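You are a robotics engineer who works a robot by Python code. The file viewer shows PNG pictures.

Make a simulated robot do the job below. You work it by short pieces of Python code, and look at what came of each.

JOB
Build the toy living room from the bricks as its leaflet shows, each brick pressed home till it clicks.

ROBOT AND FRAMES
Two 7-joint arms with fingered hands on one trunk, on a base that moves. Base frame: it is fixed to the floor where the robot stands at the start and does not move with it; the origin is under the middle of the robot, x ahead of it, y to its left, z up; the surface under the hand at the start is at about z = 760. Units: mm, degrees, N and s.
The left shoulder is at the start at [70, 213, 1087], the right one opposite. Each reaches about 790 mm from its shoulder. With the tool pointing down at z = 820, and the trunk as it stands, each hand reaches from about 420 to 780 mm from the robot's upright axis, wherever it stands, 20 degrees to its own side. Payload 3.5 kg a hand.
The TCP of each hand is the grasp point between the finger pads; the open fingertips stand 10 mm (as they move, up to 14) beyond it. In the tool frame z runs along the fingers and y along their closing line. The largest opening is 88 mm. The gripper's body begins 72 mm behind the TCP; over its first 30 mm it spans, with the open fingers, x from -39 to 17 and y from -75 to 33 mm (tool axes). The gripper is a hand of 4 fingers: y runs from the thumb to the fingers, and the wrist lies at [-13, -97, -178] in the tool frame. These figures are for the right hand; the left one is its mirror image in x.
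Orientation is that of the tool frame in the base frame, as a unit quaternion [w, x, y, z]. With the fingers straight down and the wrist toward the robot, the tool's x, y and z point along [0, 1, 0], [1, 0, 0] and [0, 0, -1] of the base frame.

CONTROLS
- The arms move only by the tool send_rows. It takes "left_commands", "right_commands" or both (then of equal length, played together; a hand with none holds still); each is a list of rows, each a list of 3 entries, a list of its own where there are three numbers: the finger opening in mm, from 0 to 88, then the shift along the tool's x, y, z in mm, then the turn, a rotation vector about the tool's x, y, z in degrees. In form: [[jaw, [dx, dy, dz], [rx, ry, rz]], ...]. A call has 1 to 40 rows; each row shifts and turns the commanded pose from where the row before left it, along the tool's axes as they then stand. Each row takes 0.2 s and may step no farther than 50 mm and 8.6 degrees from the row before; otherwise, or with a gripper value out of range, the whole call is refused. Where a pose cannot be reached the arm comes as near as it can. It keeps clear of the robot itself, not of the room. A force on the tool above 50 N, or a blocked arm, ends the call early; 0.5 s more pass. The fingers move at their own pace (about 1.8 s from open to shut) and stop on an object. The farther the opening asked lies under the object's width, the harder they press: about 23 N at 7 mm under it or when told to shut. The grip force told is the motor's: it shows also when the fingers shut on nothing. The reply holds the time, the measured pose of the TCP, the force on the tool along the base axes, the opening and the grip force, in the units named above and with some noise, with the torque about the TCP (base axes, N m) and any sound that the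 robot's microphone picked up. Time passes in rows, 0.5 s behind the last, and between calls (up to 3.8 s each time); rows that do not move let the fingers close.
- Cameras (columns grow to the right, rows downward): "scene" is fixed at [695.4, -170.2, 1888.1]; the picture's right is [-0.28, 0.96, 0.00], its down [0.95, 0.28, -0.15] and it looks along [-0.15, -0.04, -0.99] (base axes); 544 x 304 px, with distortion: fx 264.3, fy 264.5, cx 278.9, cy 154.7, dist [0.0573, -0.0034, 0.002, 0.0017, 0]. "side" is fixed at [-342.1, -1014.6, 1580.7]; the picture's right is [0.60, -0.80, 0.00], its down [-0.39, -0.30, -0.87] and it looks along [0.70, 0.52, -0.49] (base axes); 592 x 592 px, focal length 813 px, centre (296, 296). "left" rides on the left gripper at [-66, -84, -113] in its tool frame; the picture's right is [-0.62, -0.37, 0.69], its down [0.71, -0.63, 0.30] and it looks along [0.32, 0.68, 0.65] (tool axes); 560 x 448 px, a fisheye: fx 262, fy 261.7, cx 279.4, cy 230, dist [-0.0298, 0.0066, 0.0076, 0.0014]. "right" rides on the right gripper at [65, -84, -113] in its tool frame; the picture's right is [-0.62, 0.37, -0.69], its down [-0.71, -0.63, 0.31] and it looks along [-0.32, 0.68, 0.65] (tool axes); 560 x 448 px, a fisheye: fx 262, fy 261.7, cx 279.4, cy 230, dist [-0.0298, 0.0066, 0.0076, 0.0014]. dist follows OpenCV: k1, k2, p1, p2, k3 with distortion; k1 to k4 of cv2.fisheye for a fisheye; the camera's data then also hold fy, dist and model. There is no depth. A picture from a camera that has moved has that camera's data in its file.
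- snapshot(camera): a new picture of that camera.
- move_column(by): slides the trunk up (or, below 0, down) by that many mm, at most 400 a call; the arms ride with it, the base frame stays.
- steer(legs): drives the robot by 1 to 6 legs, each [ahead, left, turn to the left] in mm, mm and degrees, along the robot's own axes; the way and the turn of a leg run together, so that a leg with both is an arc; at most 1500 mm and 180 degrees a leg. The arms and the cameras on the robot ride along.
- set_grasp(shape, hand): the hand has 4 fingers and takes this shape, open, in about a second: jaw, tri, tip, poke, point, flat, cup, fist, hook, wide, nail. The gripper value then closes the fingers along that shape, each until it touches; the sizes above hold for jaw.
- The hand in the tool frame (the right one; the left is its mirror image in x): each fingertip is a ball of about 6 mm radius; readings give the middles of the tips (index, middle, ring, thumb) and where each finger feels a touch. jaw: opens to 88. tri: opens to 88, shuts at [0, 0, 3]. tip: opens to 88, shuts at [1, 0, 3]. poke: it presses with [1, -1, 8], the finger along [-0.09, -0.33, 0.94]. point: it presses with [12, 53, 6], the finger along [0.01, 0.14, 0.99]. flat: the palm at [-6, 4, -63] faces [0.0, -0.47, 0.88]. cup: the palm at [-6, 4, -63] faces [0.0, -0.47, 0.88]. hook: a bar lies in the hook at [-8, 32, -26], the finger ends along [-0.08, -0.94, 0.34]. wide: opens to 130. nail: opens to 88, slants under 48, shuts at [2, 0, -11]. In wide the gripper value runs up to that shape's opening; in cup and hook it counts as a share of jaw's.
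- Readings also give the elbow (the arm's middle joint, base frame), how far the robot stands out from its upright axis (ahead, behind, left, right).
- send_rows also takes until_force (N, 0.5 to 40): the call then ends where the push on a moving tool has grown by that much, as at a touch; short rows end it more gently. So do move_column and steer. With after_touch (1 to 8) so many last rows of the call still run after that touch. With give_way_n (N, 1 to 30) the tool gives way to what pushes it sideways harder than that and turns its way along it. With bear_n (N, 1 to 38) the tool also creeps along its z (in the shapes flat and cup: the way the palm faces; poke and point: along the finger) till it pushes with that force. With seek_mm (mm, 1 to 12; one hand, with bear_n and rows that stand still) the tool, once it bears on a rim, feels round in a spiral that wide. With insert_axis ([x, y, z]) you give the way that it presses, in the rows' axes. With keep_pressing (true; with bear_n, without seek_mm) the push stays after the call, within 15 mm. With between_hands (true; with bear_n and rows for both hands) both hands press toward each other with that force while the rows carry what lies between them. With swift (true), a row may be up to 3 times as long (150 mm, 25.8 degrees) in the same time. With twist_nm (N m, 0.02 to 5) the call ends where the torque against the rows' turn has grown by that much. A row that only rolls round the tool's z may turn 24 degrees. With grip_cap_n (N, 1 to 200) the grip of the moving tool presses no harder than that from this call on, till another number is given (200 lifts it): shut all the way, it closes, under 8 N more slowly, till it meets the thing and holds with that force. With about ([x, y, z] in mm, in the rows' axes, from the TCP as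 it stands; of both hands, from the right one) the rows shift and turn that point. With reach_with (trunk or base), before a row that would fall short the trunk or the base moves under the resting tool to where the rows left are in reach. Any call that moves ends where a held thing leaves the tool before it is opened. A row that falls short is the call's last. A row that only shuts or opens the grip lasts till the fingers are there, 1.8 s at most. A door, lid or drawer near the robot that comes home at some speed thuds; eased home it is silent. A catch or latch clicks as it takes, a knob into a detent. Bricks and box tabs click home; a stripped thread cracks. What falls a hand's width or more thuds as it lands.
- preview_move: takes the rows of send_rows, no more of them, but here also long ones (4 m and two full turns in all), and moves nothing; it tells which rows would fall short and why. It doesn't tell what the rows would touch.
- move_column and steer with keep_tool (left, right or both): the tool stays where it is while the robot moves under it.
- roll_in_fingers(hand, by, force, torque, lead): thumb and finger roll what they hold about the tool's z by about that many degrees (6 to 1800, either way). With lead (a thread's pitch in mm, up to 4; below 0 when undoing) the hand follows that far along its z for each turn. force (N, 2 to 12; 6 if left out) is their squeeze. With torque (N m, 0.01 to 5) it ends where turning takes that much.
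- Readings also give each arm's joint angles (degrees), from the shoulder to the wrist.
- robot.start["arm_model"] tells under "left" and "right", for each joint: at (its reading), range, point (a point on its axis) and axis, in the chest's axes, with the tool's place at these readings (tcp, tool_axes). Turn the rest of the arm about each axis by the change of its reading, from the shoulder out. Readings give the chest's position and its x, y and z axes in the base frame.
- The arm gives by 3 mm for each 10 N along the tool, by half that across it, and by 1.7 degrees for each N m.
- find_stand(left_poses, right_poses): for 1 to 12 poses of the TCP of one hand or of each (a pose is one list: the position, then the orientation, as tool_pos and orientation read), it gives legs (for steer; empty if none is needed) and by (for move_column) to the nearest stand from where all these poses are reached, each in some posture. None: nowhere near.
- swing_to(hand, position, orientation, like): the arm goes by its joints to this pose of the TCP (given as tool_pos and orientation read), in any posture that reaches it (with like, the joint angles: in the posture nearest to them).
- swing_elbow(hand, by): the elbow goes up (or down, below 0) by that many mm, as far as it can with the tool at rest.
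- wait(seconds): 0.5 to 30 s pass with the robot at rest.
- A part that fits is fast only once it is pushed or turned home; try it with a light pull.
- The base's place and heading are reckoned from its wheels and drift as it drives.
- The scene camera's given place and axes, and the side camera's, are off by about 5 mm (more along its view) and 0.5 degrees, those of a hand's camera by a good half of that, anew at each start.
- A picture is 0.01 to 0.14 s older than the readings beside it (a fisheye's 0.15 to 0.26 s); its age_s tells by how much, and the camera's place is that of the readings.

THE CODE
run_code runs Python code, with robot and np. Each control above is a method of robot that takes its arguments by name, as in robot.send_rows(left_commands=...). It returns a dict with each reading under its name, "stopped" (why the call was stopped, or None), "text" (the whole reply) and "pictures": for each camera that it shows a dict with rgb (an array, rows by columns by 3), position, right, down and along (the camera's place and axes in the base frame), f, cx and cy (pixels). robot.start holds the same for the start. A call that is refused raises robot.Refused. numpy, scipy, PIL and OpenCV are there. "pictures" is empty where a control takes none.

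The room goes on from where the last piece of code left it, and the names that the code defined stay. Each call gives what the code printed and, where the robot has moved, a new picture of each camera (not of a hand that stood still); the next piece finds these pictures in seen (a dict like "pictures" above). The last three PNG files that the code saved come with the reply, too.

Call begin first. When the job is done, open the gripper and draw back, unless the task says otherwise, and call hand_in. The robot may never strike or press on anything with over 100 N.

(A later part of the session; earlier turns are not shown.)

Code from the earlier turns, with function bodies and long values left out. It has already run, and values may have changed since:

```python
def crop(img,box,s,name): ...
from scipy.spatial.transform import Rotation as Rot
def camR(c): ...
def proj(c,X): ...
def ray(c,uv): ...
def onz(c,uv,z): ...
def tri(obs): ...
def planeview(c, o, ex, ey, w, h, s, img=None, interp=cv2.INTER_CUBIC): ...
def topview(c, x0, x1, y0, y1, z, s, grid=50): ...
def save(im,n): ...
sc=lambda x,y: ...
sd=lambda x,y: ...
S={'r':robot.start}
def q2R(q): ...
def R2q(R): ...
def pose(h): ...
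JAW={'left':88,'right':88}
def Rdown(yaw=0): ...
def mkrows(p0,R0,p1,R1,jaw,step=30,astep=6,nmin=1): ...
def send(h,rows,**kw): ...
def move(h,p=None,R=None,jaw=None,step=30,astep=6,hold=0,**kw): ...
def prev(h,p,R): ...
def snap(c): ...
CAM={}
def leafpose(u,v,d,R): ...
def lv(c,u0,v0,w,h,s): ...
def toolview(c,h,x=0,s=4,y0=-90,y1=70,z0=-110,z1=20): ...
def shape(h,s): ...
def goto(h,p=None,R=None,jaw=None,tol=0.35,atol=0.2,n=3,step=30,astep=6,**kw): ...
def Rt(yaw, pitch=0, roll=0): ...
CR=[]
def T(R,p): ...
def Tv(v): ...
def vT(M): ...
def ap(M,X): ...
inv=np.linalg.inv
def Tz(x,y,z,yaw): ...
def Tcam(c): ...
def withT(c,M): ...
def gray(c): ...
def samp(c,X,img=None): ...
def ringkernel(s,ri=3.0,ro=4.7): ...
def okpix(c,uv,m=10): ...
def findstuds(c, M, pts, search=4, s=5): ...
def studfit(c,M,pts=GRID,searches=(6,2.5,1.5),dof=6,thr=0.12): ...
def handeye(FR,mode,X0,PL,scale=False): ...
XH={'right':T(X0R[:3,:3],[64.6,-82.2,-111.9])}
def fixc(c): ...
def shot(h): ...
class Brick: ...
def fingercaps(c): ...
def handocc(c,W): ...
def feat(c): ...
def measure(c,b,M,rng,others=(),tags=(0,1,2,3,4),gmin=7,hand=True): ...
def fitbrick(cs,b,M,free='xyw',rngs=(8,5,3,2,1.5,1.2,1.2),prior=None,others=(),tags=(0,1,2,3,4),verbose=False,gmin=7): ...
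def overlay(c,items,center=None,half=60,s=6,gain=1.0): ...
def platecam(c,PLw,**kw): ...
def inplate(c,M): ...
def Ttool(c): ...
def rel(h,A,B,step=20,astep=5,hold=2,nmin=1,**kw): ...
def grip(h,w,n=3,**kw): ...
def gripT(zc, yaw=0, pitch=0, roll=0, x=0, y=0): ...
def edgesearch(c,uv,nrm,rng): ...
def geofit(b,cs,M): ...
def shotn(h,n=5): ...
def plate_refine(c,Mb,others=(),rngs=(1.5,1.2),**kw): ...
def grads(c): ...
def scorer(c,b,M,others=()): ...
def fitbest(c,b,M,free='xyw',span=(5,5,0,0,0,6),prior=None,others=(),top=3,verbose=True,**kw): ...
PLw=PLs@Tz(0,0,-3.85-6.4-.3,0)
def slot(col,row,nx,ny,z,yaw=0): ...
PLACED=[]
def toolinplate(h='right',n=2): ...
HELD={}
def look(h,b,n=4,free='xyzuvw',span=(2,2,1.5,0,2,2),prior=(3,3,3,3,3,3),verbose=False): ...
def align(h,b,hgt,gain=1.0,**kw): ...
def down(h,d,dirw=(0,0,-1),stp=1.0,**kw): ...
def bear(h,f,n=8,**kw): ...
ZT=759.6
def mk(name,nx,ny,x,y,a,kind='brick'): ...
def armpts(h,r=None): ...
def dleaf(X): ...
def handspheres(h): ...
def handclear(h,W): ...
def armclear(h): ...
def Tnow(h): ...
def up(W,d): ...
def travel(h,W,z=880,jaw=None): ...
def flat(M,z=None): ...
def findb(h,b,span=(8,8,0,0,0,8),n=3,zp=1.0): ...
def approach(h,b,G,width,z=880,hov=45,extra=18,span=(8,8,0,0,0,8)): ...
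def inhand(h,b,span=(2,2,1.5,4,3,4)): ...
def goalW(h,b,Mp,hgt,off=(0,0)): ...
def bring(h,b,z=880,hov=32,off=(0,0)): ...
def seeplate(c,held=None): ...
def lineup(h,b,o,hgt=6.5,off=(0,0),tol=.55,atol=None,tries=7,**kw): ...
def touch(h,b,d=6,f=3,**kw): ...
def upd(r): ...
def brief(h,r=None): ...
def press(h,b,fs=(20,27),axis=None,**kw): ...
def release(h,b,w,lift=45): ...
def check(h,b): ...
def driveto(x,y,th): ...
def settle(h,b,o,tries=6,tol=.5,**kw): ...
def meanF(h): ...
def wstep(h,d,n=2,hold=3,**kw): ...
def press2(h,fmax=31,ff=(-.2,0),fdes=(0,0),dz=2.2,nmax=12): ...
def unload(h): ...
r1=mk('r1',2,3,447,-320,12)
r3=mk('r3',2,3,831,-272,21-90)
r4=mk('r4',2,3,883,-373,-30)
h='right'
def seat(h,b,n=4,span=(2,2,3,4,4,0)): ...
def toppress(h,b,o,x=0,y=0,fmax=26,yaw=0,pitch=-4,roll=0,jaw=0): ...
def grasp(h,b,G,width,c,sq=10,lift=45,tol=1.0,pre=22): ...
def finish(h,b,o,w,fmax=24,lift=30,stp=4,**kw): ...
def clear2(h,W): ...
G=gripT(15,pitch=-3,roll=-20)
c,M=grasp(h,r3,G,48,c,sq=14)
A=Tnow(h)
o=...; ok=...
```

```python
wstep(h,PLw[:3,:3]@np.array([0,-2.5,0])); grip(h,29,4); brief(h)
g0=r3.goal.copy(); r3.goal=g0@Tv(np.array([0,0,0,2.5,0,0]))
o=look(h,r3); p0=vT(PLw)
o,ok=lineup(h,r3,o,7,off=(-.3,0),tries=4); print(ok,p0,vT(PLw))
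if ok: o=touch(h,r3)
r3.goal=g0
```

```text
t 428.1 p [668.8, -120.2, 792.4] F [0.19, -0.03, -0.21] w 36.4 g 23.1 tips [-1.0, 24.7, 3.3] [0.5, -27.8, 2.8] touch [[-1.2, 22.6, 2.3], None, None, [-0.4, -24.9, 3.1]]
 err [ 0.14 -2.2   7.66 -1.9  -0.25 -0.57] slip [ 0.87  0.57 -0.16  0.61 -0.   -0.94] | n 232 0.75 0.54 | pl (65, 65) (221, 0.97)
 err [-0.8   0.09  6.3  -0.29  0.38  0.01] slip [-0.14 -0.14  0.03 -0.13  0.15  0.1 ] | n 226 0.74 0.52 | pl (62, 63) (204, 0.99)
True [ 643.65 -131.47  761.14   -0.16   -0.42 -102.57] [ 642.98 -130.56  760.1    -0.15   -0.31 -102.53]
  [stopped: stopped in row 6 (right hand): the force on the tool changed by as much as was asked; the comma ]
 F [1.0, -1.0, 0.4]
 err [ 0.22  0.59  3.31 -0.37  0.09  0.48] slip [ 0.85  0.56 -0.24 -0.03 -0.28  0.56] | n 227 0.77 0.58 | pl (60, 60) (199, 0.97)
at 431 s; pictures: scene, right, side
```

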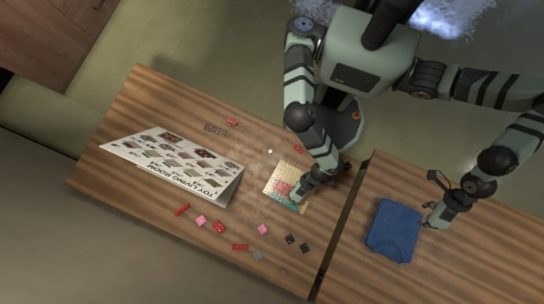

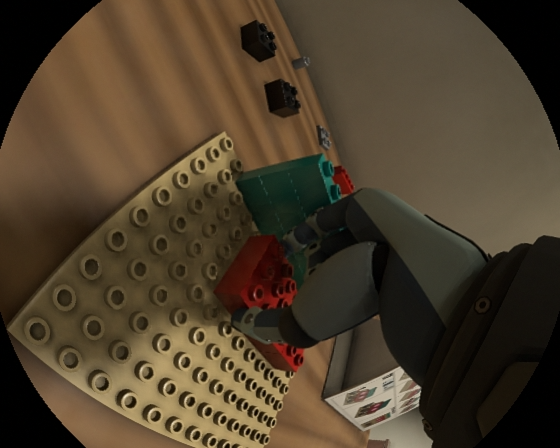

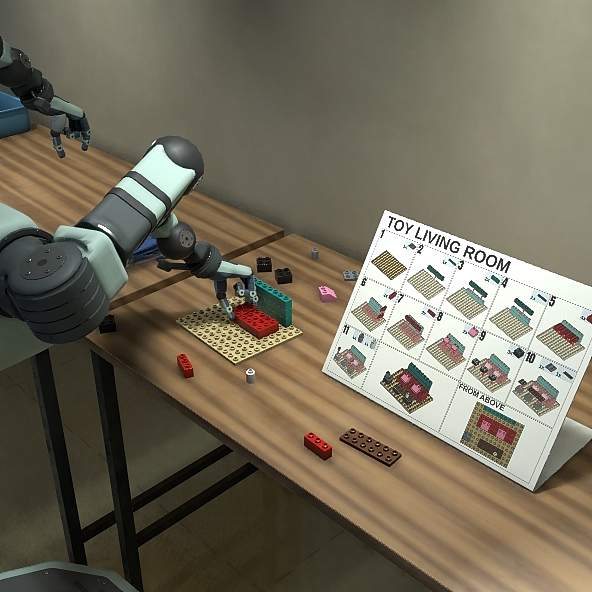

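```python
ok=press2(h,fmax=7); o=look(h,r3,span=(2,2,3,4,3,3))
if abs(o[3][:2]).max()<.8:
    ok=ok or press2(h,fmax=15); brief(h); o=look(h,r3,span=(2,2,4,4,4,3))
    unload(h); grip(h,47,4); r=down(h,-32,stp=4,until_force=3); grip(h,47,1); HELD[h]=None
    o=seat(h,r3)
    save(overlay(o[0],[(r3,o[1])],half=70,s=4,gain=1.7),'a.png')
```

```text
press [[0.7, 0.3, 3.5], [0.8, -0.2, 5.5], [-0.5, 0.2, 8.0]] travel 4.6
 err [0.22 0.31 2.99 1.71 0.24 0.23] slip [ 0.15 -0.26  1.   -0.5   0.16 -0.18] | n 223 0.7 0.57 | pl (61, 61) (195, 0.99)
 press [[0.5, -0.4, 9.7], [-1.0, 0.0, 13.6], [0.3, 0.6, 13.2], [0.7, -0.3, 15.2]] travel 6.2
 t 438.4 p [670.1, -118.0, 782.8] F [0.7, -0.3, 15.18] w 36.1 g 23.0 tips [-0.8, 26.4, 2.6] [-2.1, -27.6, 2.1] touch [[-0.9, 24.3, 3.0], None, None, [-2.6, -24.3, 2.4]]
 err [0.45 0.4  1.49 2.79 0.87 0.13] slip [ 0.44  0.8   0.91  0.5   0.66 -0.04] | n 210 0.73 0.56 | pl (59, 60) (196, 0.98)
  unloaded 3 [-0.58  0.2   2.32]
 SEAT r3 [0.26 0.1  1.75 2.65 0.47 0.  ] 283 0.62 plate [ 646.58 -130.66  759.74 -102.81] (76, 76) (151, 0.98)
at 445 s; pictures: scene, right, side, a.png
```

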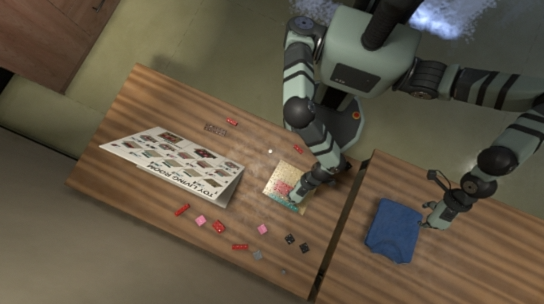

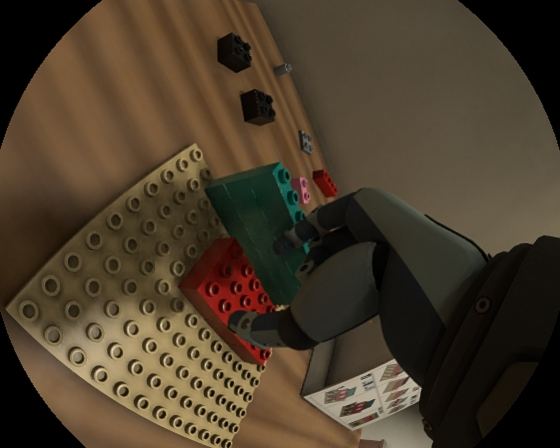

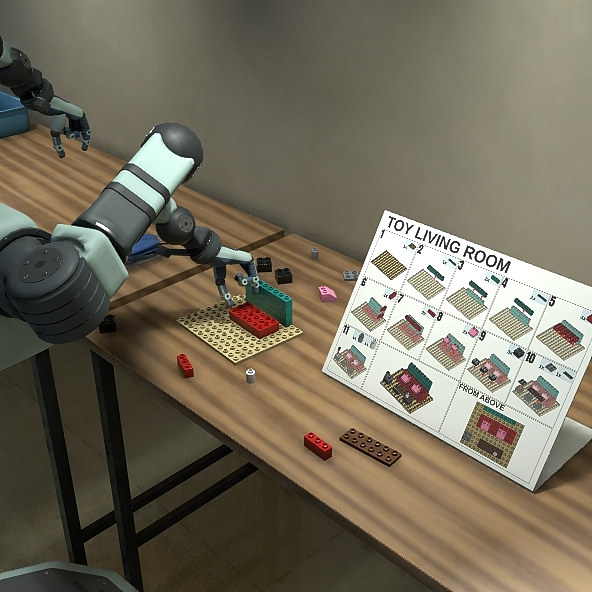

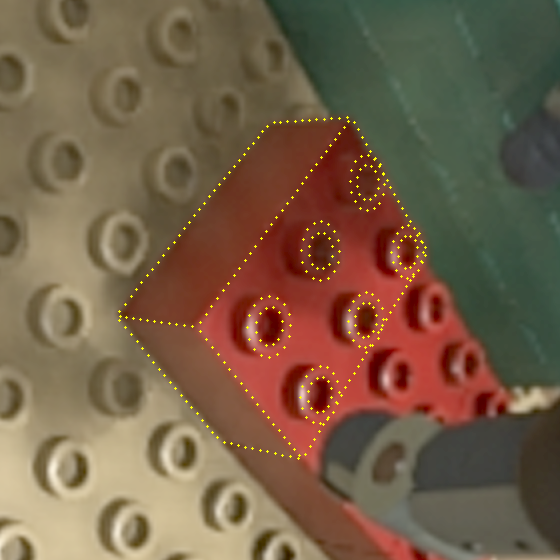

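```python
ok,o=toppress(h,r3,o,x=0,y=7,jaw=4,fmax=31,pitch=-3); print(ok)
if ok: PLACED.append(r3)
```

```text
[stopped: stopped in row 7 (right hand): the force on the tool changed by as much as was asked; the comma ]
 t 453.8 p [680.3, -121.9, 801.5] F [0.09, 0.51, 0.81] w 1.6 g 0.1 tips [0.8, 7.7, 4.2] [0.0, -7.8, 2.7] touch [None, None, None, [-3.8, -10.3, 9.6]]
  HEARD click 466.9
 press [[0.4, 0.3, 4.2], [0.2, -1.1, 4.2], [0.5, -0.9, 8.2], [1.0, 0.1, 10.5], [1.4, 0.6, 13.5], [1.2, 0.8, 16.1], [-0.4, -0.9, 20.4], [0.5, -1.1, 24.2], [0.8, -0.5, 26.8]] travel 22.5
 t 466.9 p [680.4, -121.6, 795.5] F [0.75, -0.49, 26.77] w 4.1 g 2.1 tips [0.9, 3.8, 2.1] [1.6, -2.7, 1.0] touch [[2.1, 5.6, 5.8], None, None, [-1.4, -3.2, 4.2]]
 tips in brick [-0.29 12.47 27.08 -1.04  5.91 27.76]
  unloaded 4 [-0.11 -0.22  2.36]
  [stopped: stopped in row 4 (right hand): the held thing left the tool; the commanded pose is now the meas ]
 SEAT r3 [-0.12 -0.34  0.57 -0.31 -0.38 -0.32] 283 0.56 plate [ 649.66 -130.53  760.06 -101.67] (73, 74) (243, 0.98)
True
at 476 s; pictures: scene, right, side
```

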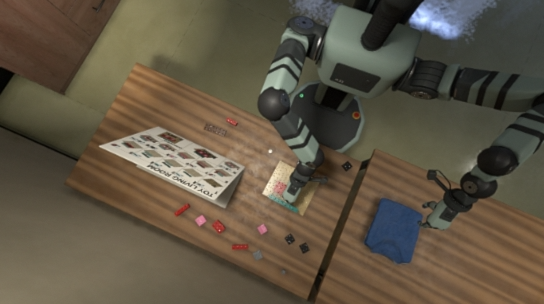

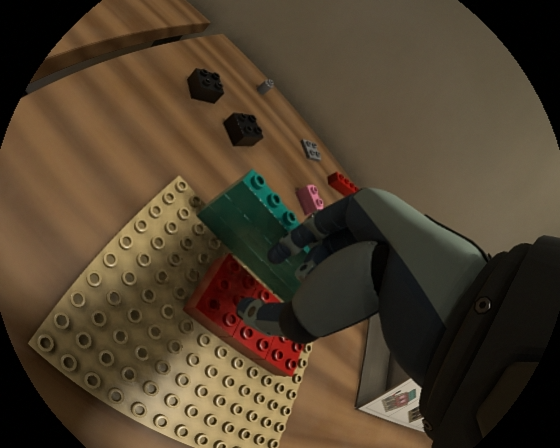

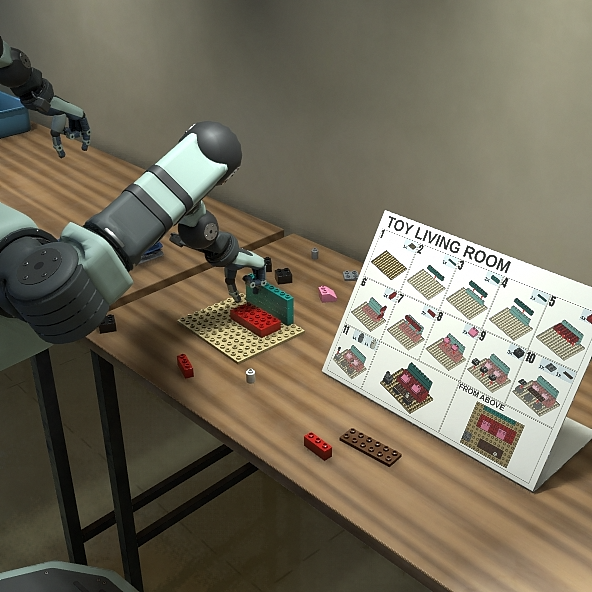

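```python
down('right',-70,stp=20); move('right',[520,-330,930],Rt(0)); move('right',[450,-470,960],Rt(-5)); print(armclear('right'))
XH['left']=T(CAM['left'][1],[-65.5,-84,-113])
CL=[]
move('left',[660,100,960],Rt(-20))
for p,R in [([650,-40,870],Rt(-12)),([690,-60,870],Rt(-12)),([660,-70,865],Rt(-45)),([640,-110,865],Rt(-80)),([620,-150,865],Rt(-105)),([650,-50,865],Rt(-20,15,0)),([670,-50,865],Rt(-20,-15,0)),([660,-70,865],Rt(-20,0,18)),([660,-30,865],Rt(-20,0,-18)),([650,-20,865],Rt(15)),([600,-40,830],Rt(-20))]:
    goto('left',p,R,n=1,tol=3,atol=1); grip('left',JAW['left'],1); r=robot.snapshot(camera='left'); raw=dict(r['pictures']['left']); c=shotn('left',2); c['raw']=T(camR(raw),raw['position']); CL.append(c)
Xs=[inv(Ttool(c))@c['raw'] for c in CL]
X0L=T(Rot.from_matrix([x[:3,:3] for x in Xs]).mean().as_matrix(),np.mean([x[:3,3] for x in Xs],0)); XH['left']=X0L; print(X0L[:3,3])
PL0=PLw.copy(); FL=[]
for c in CL:
    c=fixc(c); PLw=PL0.copy()
    try:
        M,ip=seeplate(c); print(vT(inv(PL0)@M),ip['studs'],ip['outline'],ip['rms'])
        if ip['outline'][1]>.75: FL.append((c,M,None,None))
    except Exception as e: print('fail',e)
PLw=PL0
X,Wp,E=handeye(FL,'tool',X0L,PL0); print(X[:3,3],vT(Wp),vT(PL0))
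```

```text
[486. 411. 303. 190.]
[ -64.98  -84.12 -113.02]
[ 1.17  3.54 -1.97  0.4   0.43  0.06] (81, 82) (245, 0.99) 0.26
[ 2.34  2.4  -2.25  0.33  0.43  0.07] (68, 68) (319, 1.0) 0.28
[ 2.99  0.21 -1.48  0.37  0.21  0.17] (77, 78) (338, 0.99) 0.27
[ 3.38 -2.07 -2.01  0.1  -0.15  0.12] (80, 81) (236, 0.99) 0.3
[ 2.43 -2.89 -2.33 -0.18 -0.11  0.08] (73, 75) (186, 0.99) 0.28
[ 3.9   1.04 -1.42  0.17  0.36  0.02] (67, 68) (365, 1.0) 0.3
[ 2.72  2.44 -2.32  0.54  0.44  0.08] (81, 81) (313, 0.98) 0.24
[ 1.45  1.37 -3.53  0.45  0.27  0.02] (86, 86) (236, 0.97) 0.26
[ 3.15  1.73 -3.08  0.23  0.52  0.15] (74, 75) (241, 0.99) 0.31
[ 0.83  2.7  -3.26  0.1   0.67 -0.11] (61, 62) (268, 1.0) 0.26
[ 2.66  3.24 -2.7   0.51  0.32  0.09] (81, 81) (329, 0.98) 0.3
tool [-3.29  1.85 -1.33 -0.19  0.44  0.16 -0.07 -0.32 -0.63 -0.13  0.34 -0.04] 
 rms [0.56 0.62 0.75 0.11 0.08 0.08]
[ -62.06  -84.98 -115.6 ] [ 649.36 -130.39  759.43   -0.1     0.16 -101.7 ] [ 649.66 -130.53  760.06   -0.3    -0.21 -101.67]
at 509 s; pictures: scene, right, left, side
```

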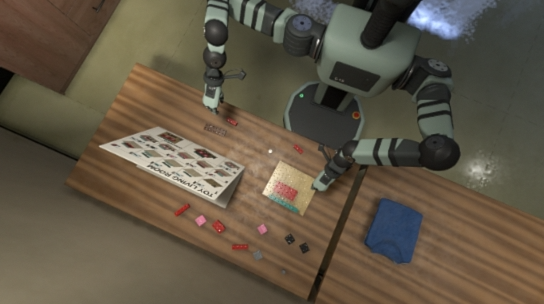

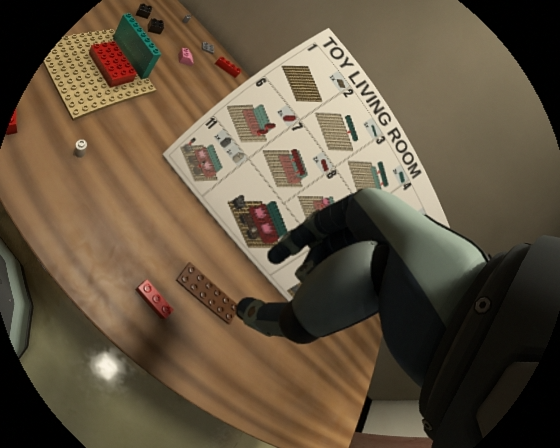

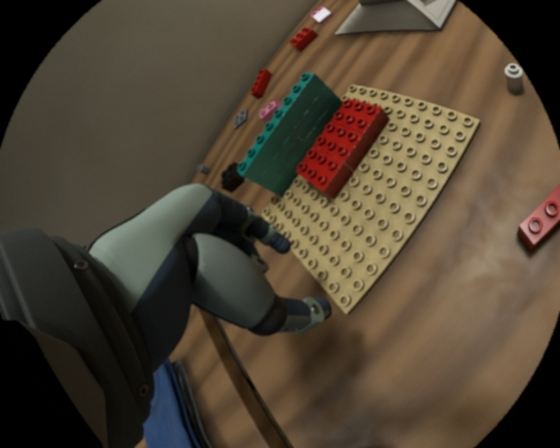

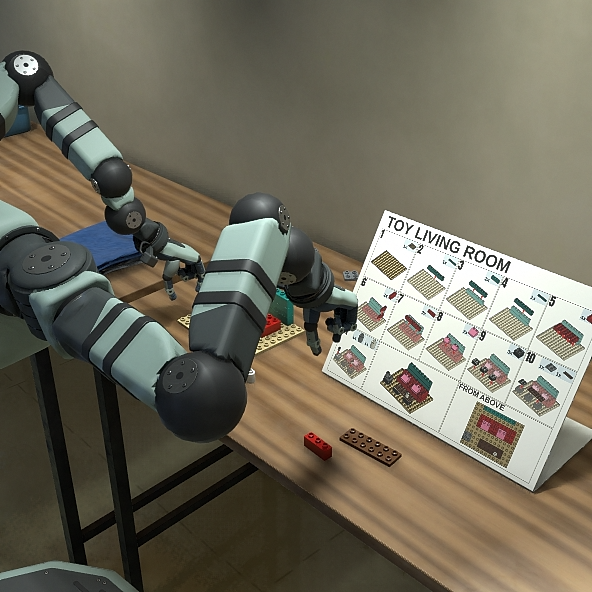

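```python
XH['left']=X
move('left',[600,-20,950],Rt(-10)); move('left',[520,330,960],Rt(0)); print(S['r']['left_joint angles'],S['r']['right_elbow'])
driveto(285,-230,-42)
print(S['r']['left_elbow'],S['r']['right_elbow'],S['r']['stands out'])
h='left'
prev(h,[870,-270,900],Rt(-100))
```

```text
[164.8, 5.7, -54.7, 136.3, -35.8, -1.5, -37.7] [121.6, -540.1, 1095.2]
base [294.1, -226.3, -40.2] R [298.6, -770.5, 961.5] L [822.8, -164.4, 958.8] clear [440. 491. 395. 294.] [310. 289. 214. 180.]
[589.1, -130.2, 1370.8] [-10.9, -636.6, 1092.6] [408.0, 265.0, 449.0, 575.0]
every row is in reach
left fingertips at the last pose, as now bent (base frame): [[866.0, -296.0, 897.0], [878.0, -268.0, 938.0], [892.0, -269.0, 946.0], [875.0, -244.0, 897.0]]
at 518 s; pictures: scene, right, left, side
```

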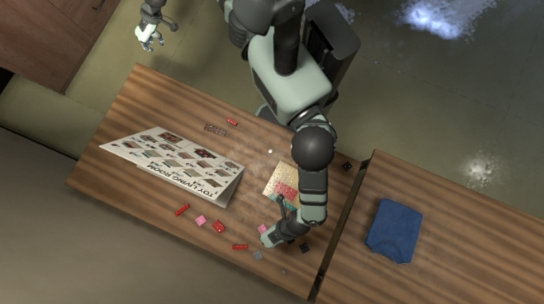

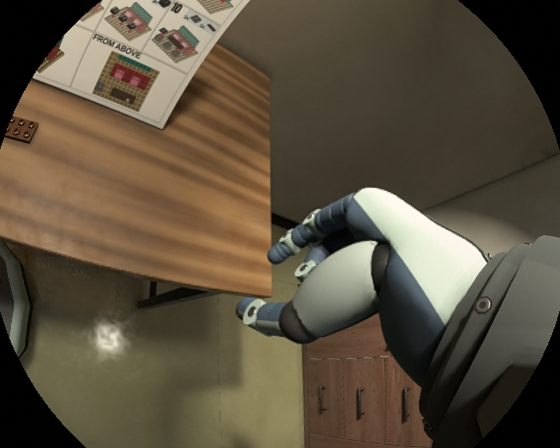

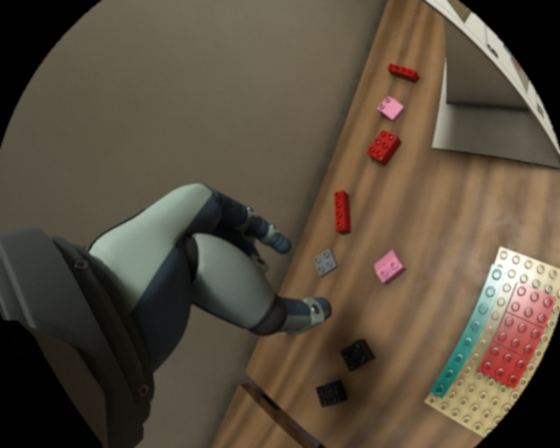

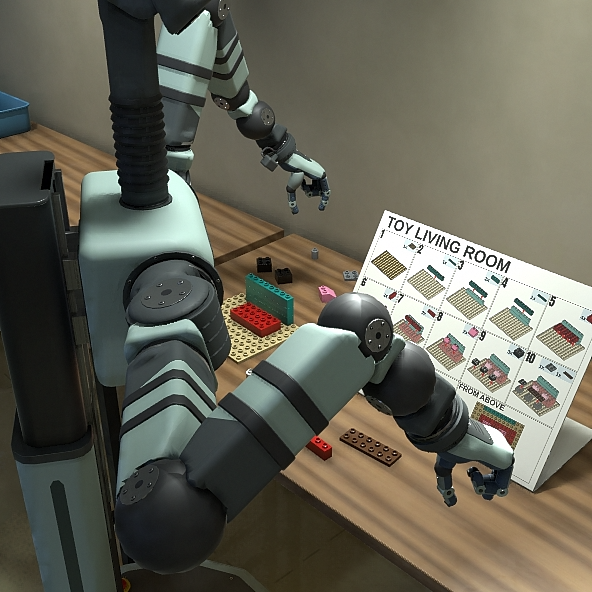

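```python
c=shotn(h,3); PL0=PLw.copy(); 
try:
    M,ip=seeplate(c); print(vT(inv(PL0)@M),ip['studs'],ip['outline'])
except Exception as e: print(e)
PLw=PL0
print('gusset',onz(c,[[447,103]],761),'foot',onz(c,[[432,148]],761))
goto(h,[880,-280,900],Rt(-90),n=1); print(armclear(h),S['r']['left_joint angles'])
c1=shotn(h,4)
save(topview(c1,770,1000,-600,-140,779,3,grid=50),'a.png')
```

```text
[ 2.16  2.63 -0.79 -0.59  0.03 -0.44] (14, 14) (119, 1.0)
gusset [[ 784.81 -458.21  761.  ]] foot [[ 809.91 -374.98  761.  ]]
  goto off [ 1.4 -0.4  0. ] [0.11 0.11 0.11]
[258. 219. 153. 119.] [137.1, 18.0, -36.7, 98.1, -55.6, -22.0, -58.2]
at 521 s; pictures: scene, left, side, a.png
```

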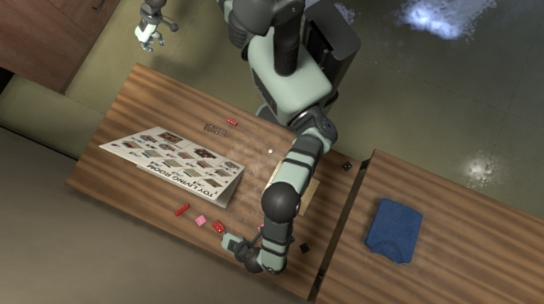

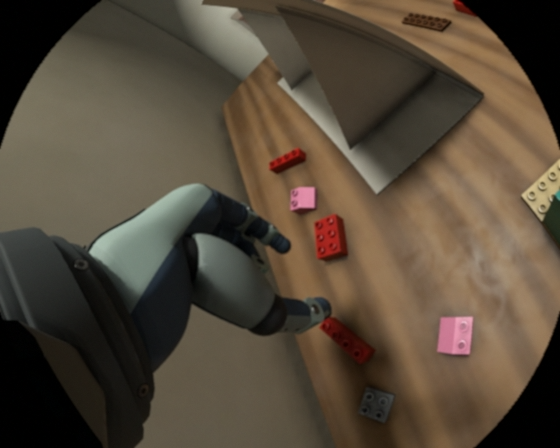

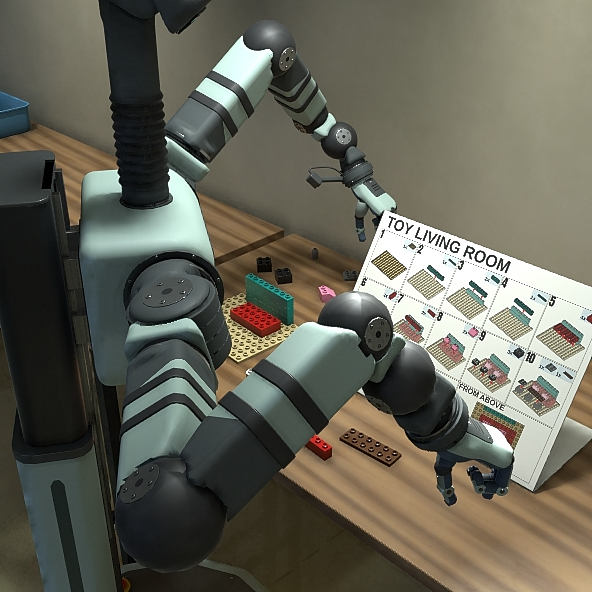

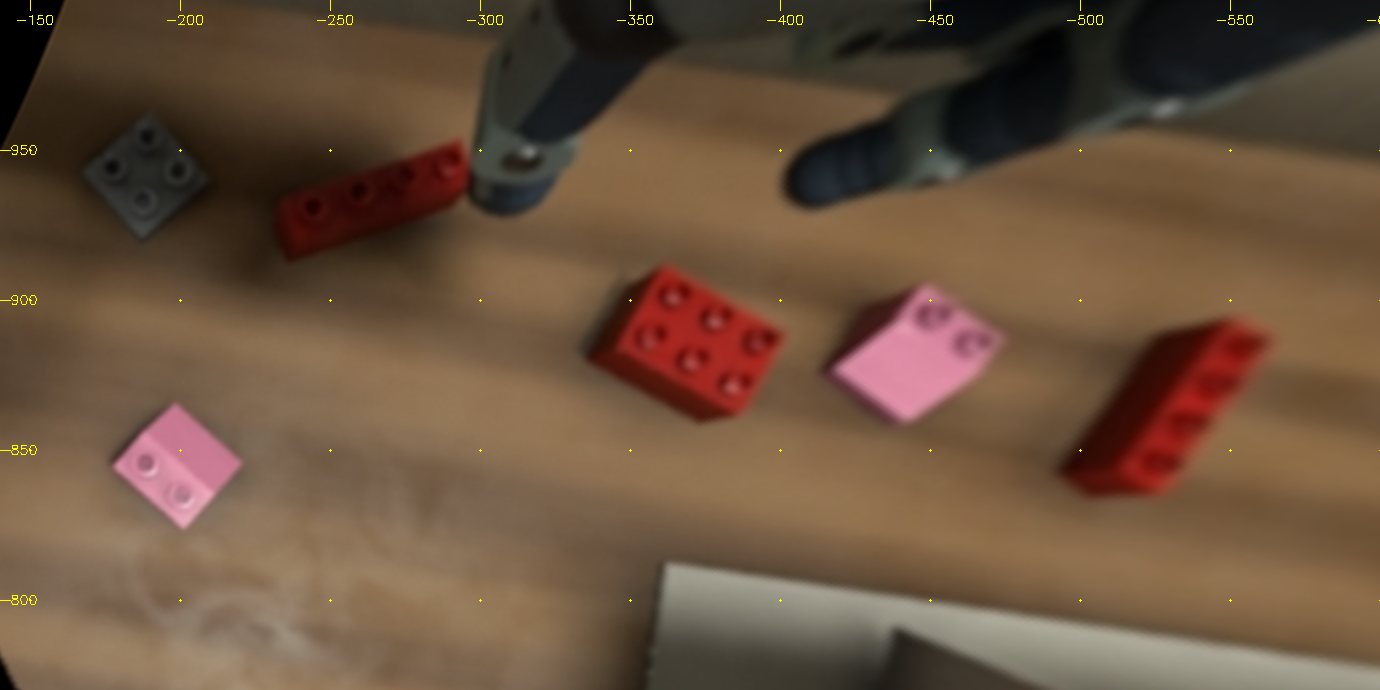

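```python
def dwall(X): X=np.atleast_2d(X); return (1035+.135*X[:,1]-X[:,0])*.99
_dleaf=dleaf
def dleaf(X): return np.minimum(_dleaf(X),dwall(X))
p1=mk('p1',2,2,845,-199,49,'slope'); p2=mk('p2',2,2,882,-453,-128,'slope')
b4a=mk('b4a',4,1,938,-266,-72); b4b=mk('b4b',4,1,864,-541,146); gp=mk('gp',2,2,942,-189,45,'plate'); r4.M=Tz(886,-374,ZT,150)
ims=[]
for b in (r4,p1,p2,b4a,b4b,gp):
    M,info=fitbest(c1,b,b.M,span=(7,7,0,0,0,8)); print(vT(M)[[0,1,5]]); b.M=M; ims.append(overlay(c1,[(b,M)],half=32,s=5,gain=1.5))
save(np.vstack([np.hstack(ims[:3]),np.hstack(ims[3:])]),'a.png')
for b,G in ((r4,gripT(12,roll=18)),(p2,gripT(10.5,yaw=-90,y=5,roll=15)),(b4b,gripT(12,roll=12)),(p1,gripT(10.5,yaw=90,y=5,roll=10))):
    W=b.M@G; print(b.name,round(np.degrees(np.arctan2(W[1,1],W[0,1]))),clear2(h,W),np.round(ap(W,[13,-97,-178]))); prev(h,W[:3,3],W[:3,:3])
```

```text
r4 n 307 inl 0.69 rms 0.31 score 0.6 sd [0.09 0.1  0.32]
[ 886.67 -374.49  150.8 ]
p1 n 158 inl 0.94 rms 0.27 score 0.627 sd [0.07 0.09 0.36]
[ 846.11 -200.17   48.18]
p2 n 173 inl 0.53 rms 0.43 score 0.572 sd [0.18 0.2  0.7 ]
[ 884.74 -453.9  -122.78]
b4a n 200 inl 0.71 rms 0.36 score 0.484 sd [0.15 0.09 0.26]
[ 936.62 -266.32  -71.34]
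b4b n 262 inl 0.77 rms 0.32 score 0.579 sd [0.2  0.13 0.37]
[ 864.92 -539.08  143.89]
gp n 186 inl 0.85 rms 0.3 score 0.497 sd [0.1  0.11 0.48]
[ 948.32 -188.24   41.29]
r4 -119 (57, array([54., 55.])) [ 896. -269.  947.]
every row is in reach
left fingertips at the last pose, as now bent (base frame): [[873.0, -398.0, 772.0], [881.0, -369.0, 814.0], [892.0, -373.0, 826.0], [898.0, -352.0, 773.0]]
p2 -123 (29, array([22., 18.])) [ 912. -357.  948.]
every row is in reach
left fingertips at the last pose, as now bent (base frame): [[874.0, -479.0, 770.0], [886.0, -452.0, 813.0], [896.0, -457.0, 824.0], [902.0, -435.0, 771.0]]
b4b -126 (27, array([17.,  9.])) [ 902. -447.  951.]
every row is in reach
left fingertips at the last pose, as now bent (base frame): [[849.0, -561.0, 772.0], [864.0, -536.0, 815.0], [875.0, -541.0, 826.0], [880.0, -518.0, 773.0]]
p1 -132 (81, array([66., 53.])) [ 893. -113.  950.]
every row is in reach
left fingertips at the last pose, as now bent (base frame): [[823.0, -217.0, 769.0], [842.0, -195.0, 812.0], [853.0, -202.0, 822.0], [859.0, -177.0, 770.0]]
at 521 s; pictures: scene, side, a.png
```

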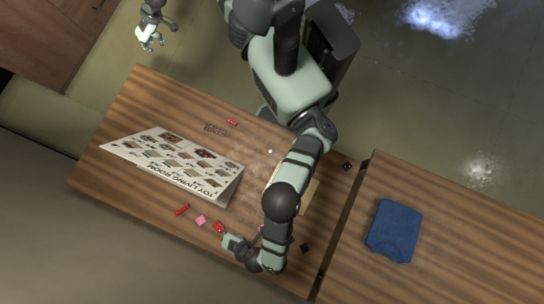

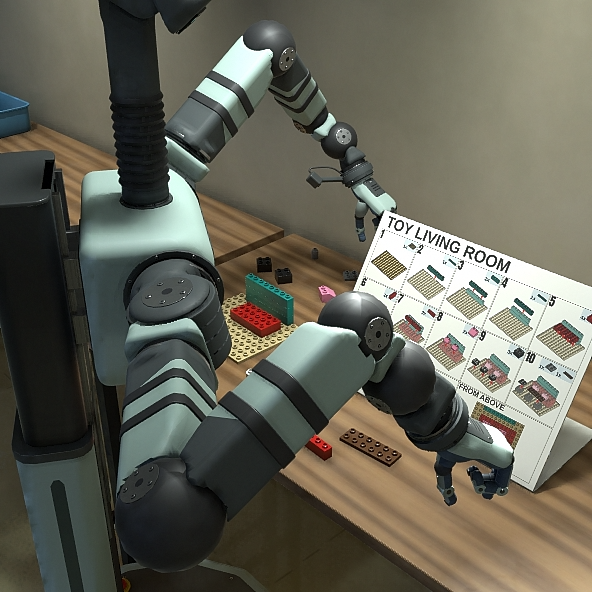

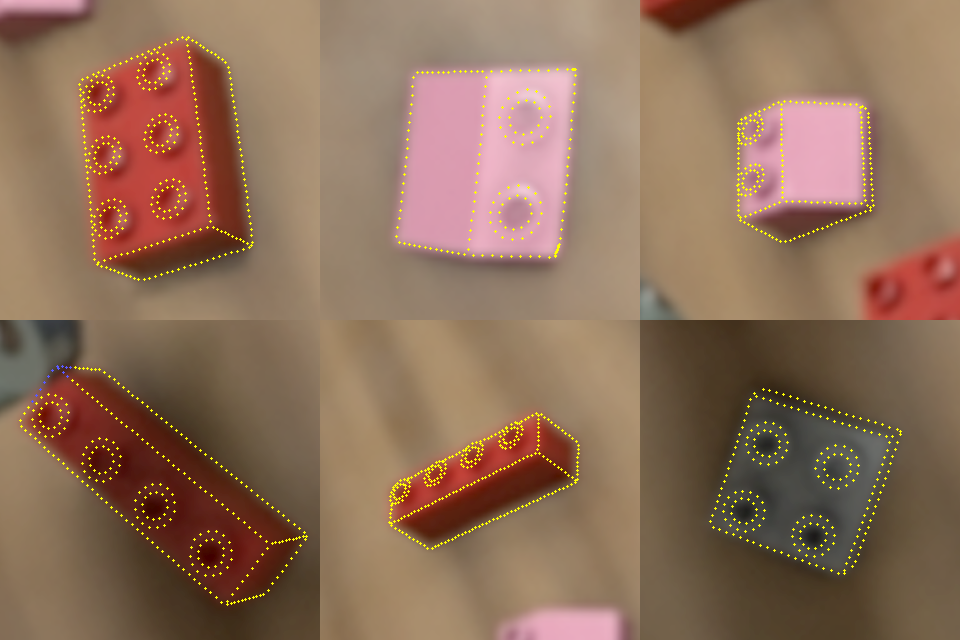

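```python
def putdown(h,b,Mt,w,z=860,lift=45):
    W=Mt@inv(HELD[h]); travel(h,up(W,14),z); print(' clear',armclear(h))
    c,M=inhand(h,b); rel(h,Ttool(c),up(Mt@inv(HELD[h]),5),step=5)
    r=down(h,11,until_force=2); assert r['stopped'],'no touch'
    grip(h,w,4); HELD[h]=None; b.M=Mt.copy(); down(h,-lift,stp=8); grip(h,w,1)
    return findb(h,b,(5,5,0,0,0,8))
G=gripT(12,roll=22)
c=approach(h,r4,G,48,z=860,extra=16); print(S['r']['left_joint angles'])
c,M=grasp(h,r4,G,48,c,sq=14,tol=1.5)
Mt=Tz(795,-275,ZT,-150); W=Mt@inv(HELD[h]); print(clear2(h,W),clear2(h,up(W,90))); prev(h,W[:3,3],W[:3,:3])
```

```text
clear [173.  72.  67.  69.]
 find r4 [ 885.94 -373.04  757.47  150.76] moved [ 1.35 -0.91 -0.05] n 267 0.84 score 0.55
[119.0, 12.4, -26.5, 89.8, -57.8, -6.6, -88.0]
 find r4 [ 887.53 -373.48  758.54  150.3 ] moved [-1.61 -0.39 -0.46] n 242 0.74 score 0.53
 find r4 [ 887.14 -373.32  758.83  150.53] moved [0.42 0.05 0.23] n 174 0.68 score 0.43
 tool off [ 0.26 -0.45  1.12] F [-0.4, -0.9, 0.4] clear [143.  65.  64.  65.]
 t 529.1 p [886.8, -373.3, 771.8] F [0.1, -0.06, 0.37] w 39.3 g 17.5 tips [1.1, 26.3, 3.2] [0.4, -28.1, 2.4] touch [[0.2, 22.9, 3.8], None, None, [0.2, -26.0, 2.2]]
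r4 n 167 inl 0.8 rms 0.29 score 0.57 sd [0.28 0.32 0.31 0.29 0.32 0.3 ]
 slip [-0.72 -0.03  0.52 -0.31  1.23  0.97] w 39.0
 tips in brick [  0.52  26.62  10.57  -0.82 -27.96   9.82]
(76, array([129., 172.])) (57, array([153., 201.]))
every row is in reach
left fingertips at the last pose, as now bent (base frame): [[808.0, -297.0, 770.0], [784.0, -278.0, 821.0], [793.0, -271.0, 832.0], [782.0, -250.0, 770.0]]
at 532 s; pictures: scene, left, side
```

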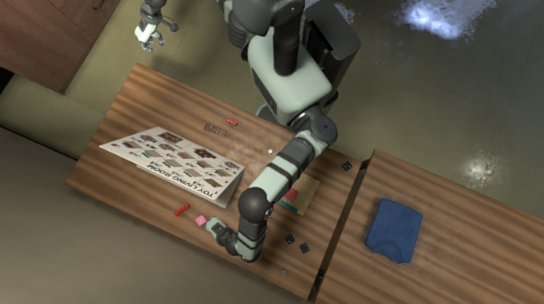

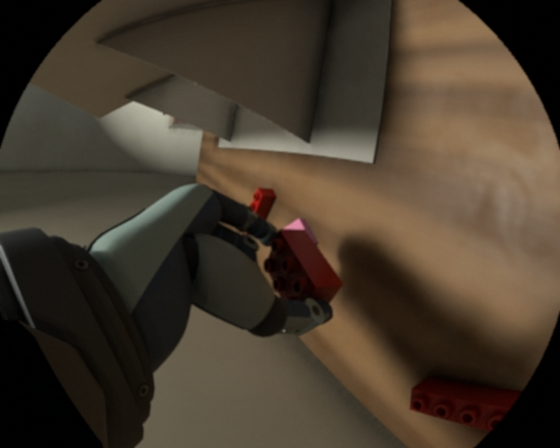

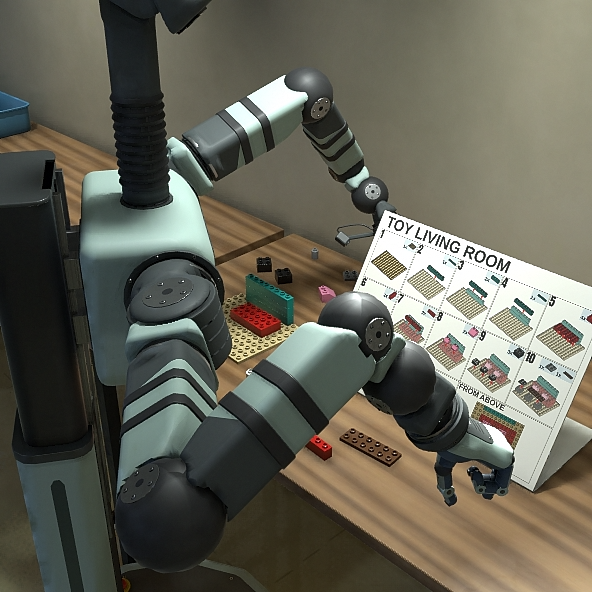

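```python
def modelclear(h,W,skip=4):
    p,r=handspheres(h); X=ap(W,p)[skip:]; r=r[skip:]; best=1e9
    for b in PLACED:
        Q=ap(inv(PLw@b.goal),X); a,d=b.half; e=np.maximum(np.abs(Q-[0,0,(b.H+4)/2])-[a,d,(b.H+4)/2],0); best=min(best,(np.linalg.norm(e,axis=1)-r).min())
    return round(float(best))
print(modelclear(h,W))
c,s=putdown(h,r4,Mt,62,z=850)
G=gripT(10.5,yaw=-90,y=4,roll=27); W=p2.M@G; print(clear2(h,W),clear2(h,up(W,45)),clear2(h,up(W,70)))
c=approach(h,p2,G,32,z=840,hov=40,extra=16); print(S['r']['left_joint angles'])
save(overlay(c,[(p2,p2.M)],half=60,s=4,gain=1.3),'a.png')
```

```text
34
 clear [181. 109.  79.  77.]
r4 n 179 inl 0.78 rms 0.3 score 0.532 sd [0.39 0.43 0.39 0.35 0.36 0.33]
 slip [ 0.19  0.34 -0.45 -0.16 -0.52 -1.07] w 38.7
  [stopped: stopped in row 9 (left hand): the force on the tool changed by as much as was asked; the comman ]
 find r4 [ 794.38 -275.61  758.57 -150.2 ] moved [ 0.84  0.22 -0.2 ] n 277 0.77 score 0.56
(62, array([63., 68.])) (62, array([63., 68.])) (62, array([63., 68.]))
 clear [137.  64.  61.  62.]
 find p2 [ 884.07 -451.59  758.95 -125.54] moved [-1.58 -1.81 -2.76] n 146 0.69 score 0.5
[114.3, 6.5, -20.3, 80.3, -54.1, -3.1, -83.2]
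at 548 s; pictures: scene, left, side, a.png
```

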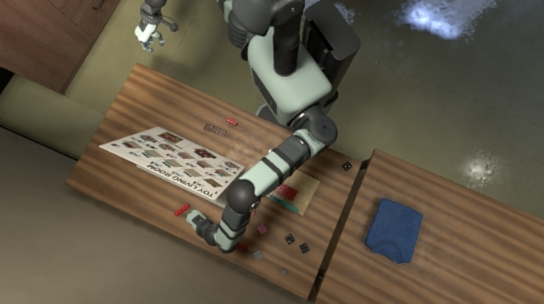

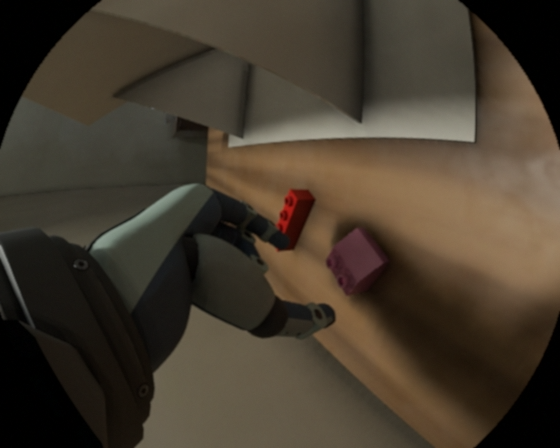

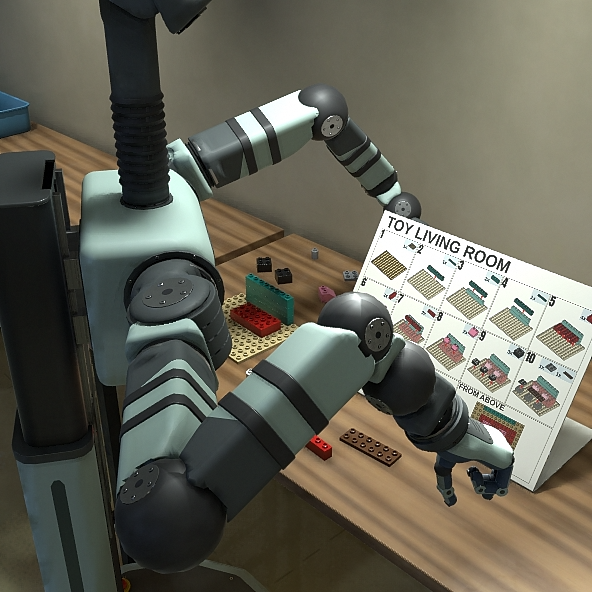

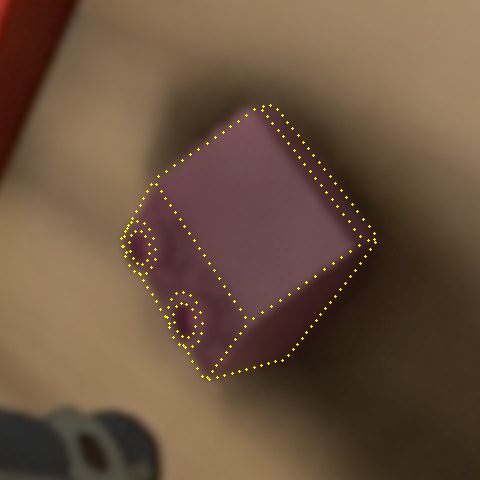

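```python
c,M=grasp(h,p2,G,32,c,sq=14,tol=1.5,pre=20)
A=Tnow(h); move(h,[880,-300,850],A[:3,:3]); print(armclear(h))
Mt=Tz(802,-142,ZT,-135); W=Mt@inv(HELD[h]); print(clear2(h,W),modelclear(h,W),modelclear(h,W,0)); prev(h,W[:3,3],W[:3,:3])
```

```text
find p2 [ 883.69 -451.06  759.14 -125.76] moved [-0.22 -0.62 -0.23] n 136 0.64 score 0.53
 find p2 [ 885.62 -453.49  759.75 -126.02] moved [ 0.85  2.98 -0.26] n 58 0.62 score 0.45
 tool off [-3.36 -0.5   0.5 ] F [-0.8, 0.4, 0.5] clear [104.  55.  58.  56.]
 find p2 [ 884.25 -451.22  759.62 -125.42] moved [-1.03 -2.45  0.6 ] n 94 0.6 score 0.46
 tool off [1.91 0.05 0.12] F [-0.9, -0.3, 0.7] clear [105.  54.  56.  56.]
 find p2 [ 882.58 -449.2   759.25 -124.69] moved [-0.68 -2.53  0.73] n 72 0.53 score 0.45
 tool off [0.52 2.17 2.14] F [0.4, -0.5, 0.3] clear [105.  56.  59.  59.]
 find p2 [ 884.23 -451.67  759.23 -125.46] moved [ 1.09  2.76 -0.77] n 81 0.6 score 0.47
 tool off [-1.13 -0.95 -1.64] F [0.4, 0.2, 0.2] clear [108.  58.  60.  60.]
 t 555.8 p [885.0, -452.2, 773.4] F [0.15, 0.15, 0.18] w 23.5 g 20.1 tips [-0.8, 18.8, 3.1] [1.6, -17.9, 1.6] touch [[-1.5, 16.6, 3.1], None, None, [0.1, -15.4, 1.5]]
p2 n 60 inl 0.75 rms 0.34 score 0.437 sd [0.67 0.74 0.66 1.25 0.96 0.85]
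 slip [ 1.13 -2.77  0.39 -2.87 -0.79  2.52] w 22.7
 tips in brick [ 17.19   5.11  10.74 -20.48   3.03  11.27]
[210.  92.  84.  83.]
(164, array([157., 154.])) 11 11
every row is in reach
left fingertips at the last pose, as now bent (base frame): [[792.0, -158.0, 770.0], [793.0, -129.0, 819.0], [800.0, -135.0, 831.0], [819.0, -131.0, 771.0]]
at 560 s; pictures: scene, left, side
```

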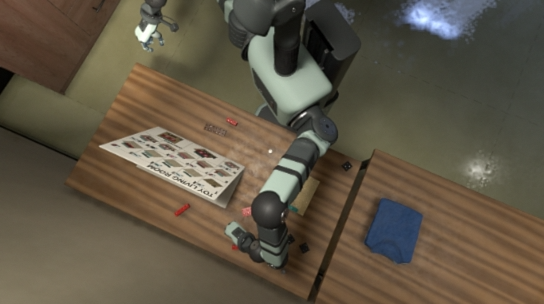

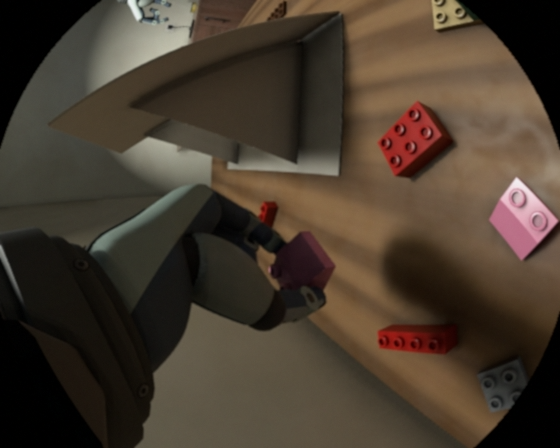

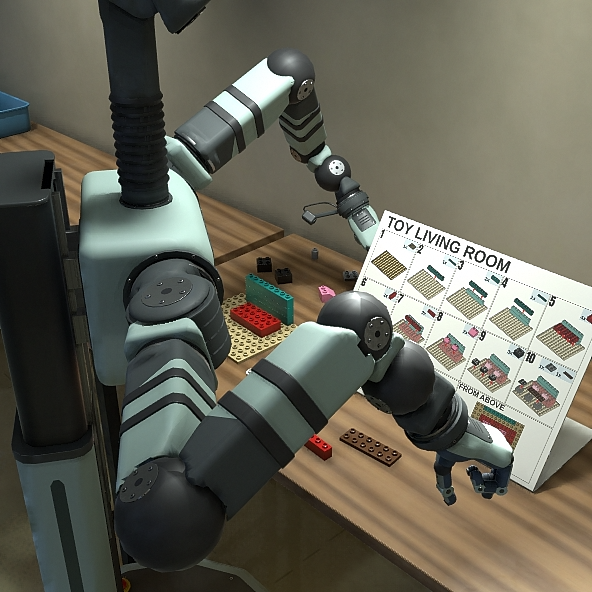

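```python
Mt=Tz(812,-143,ZT,-135); W=Mt@inv(HELD[h]); print(modelclear(h,W))
c,s=putdown(h,p2,Mt,46,z=850)
G=gripT(12,roll=25); W=b4b.M@G; print(clear2(h,W),clear2(h,up(W,45)))
travel(h,T(W[:3,:3],[880,-330,850]),z=850)
travel(h,T(W[:3,:3],[875,-450,830]),z=830); print(armclear(h))
c=approach(h,b4b,G,16,z=820,hov=40,extra=18); print(S['r']['left_joint angles'])
save(overlay(c,[(b4b,b4b.M)],half=60,s=4,gain=1.3),'a.png')
```

```text
20
 clear [207. 175. 160. 154.]
p2 n 52 inl 0.6 rms 0.29 score 0.396 sd [0.71 0.82 0.67 1.11 1.1  1.27]
 slip [-0.31  1.39  0.47 -0.85  1.92 -2.29] w 23.1
  [stopped: stopped in row 7 (left hand): the force on the tool changed by as much as was asked; the comman ]
 find p2 [ 810.55 -139.44  759.05 -129.13] moved [-1.49 -3.54  5.87] n 147 0.62 score 0.48
(62, array([60., 61.])) (62, array([60., 61.]))
[171.  69.  65.  63.]
 clear [115.  20.  53.  62.]
 find b4b [ 864.6  -537.15  757.94  143.94] moved [ 1.39 -1.37  0.04] n 222 0.71 score 0.58
[110.8, 6.1, -2.5, 68.9, -39.5, -14.4, -81.5]
at 580 s; pictures: scene, left, side, a.png
```

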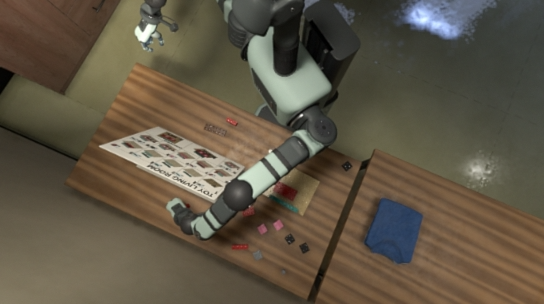

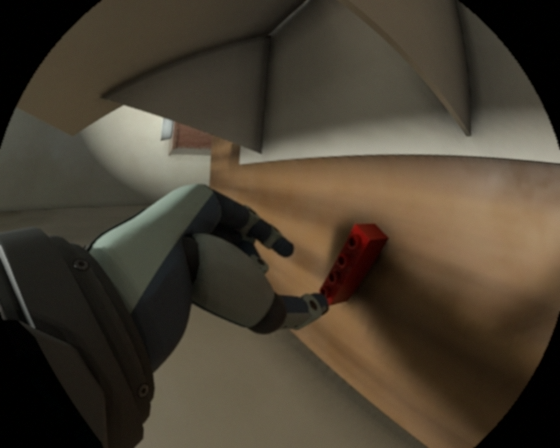

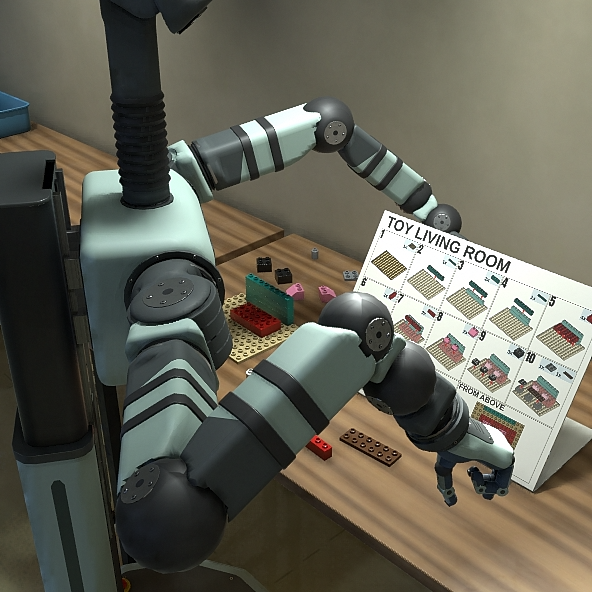

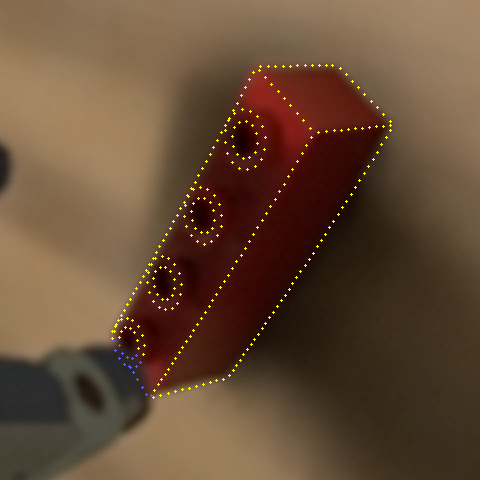

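```python
G=gripT(12,roll=17); W=up(b4b.M@G,40); print(clear2(h,W))
goto(h,W[:3,3],W[:3,:3],n=1); print(armclear(h),armpts(h)[3:7].round())
r=upd(robot.move_column(by=50,keep_tool='left')); print(armclear(h),S['r']['left_joint angles'],S['r']['left_tool_pos'],armpts(h)[3:7].round())
```

```text
(42, array([34., 30.]))
  goto off [ 0.77 -0.51  1.07] [ 0.24 -0.26  0.05]
[102.  26.  47.  42.] [[ 729. -267. 1151.]
 [ 879. -372. 1024.]
 [ 887. -435.  989.]
 [ 879. -469.  947.]]
[107.  30.  47.  42.] [99.3, 8.2, 2.6, 53.9, -38.2, -25.4, -76.6] [864.0, -537.8, 813.4] [[ 734. -269. 1161.]
 [ 879. -373. 1026.]
 [ 887. -435.  989.]
 [ 879. -469.  947.]]
at 582 s; pictures: scene, right, left, side
```

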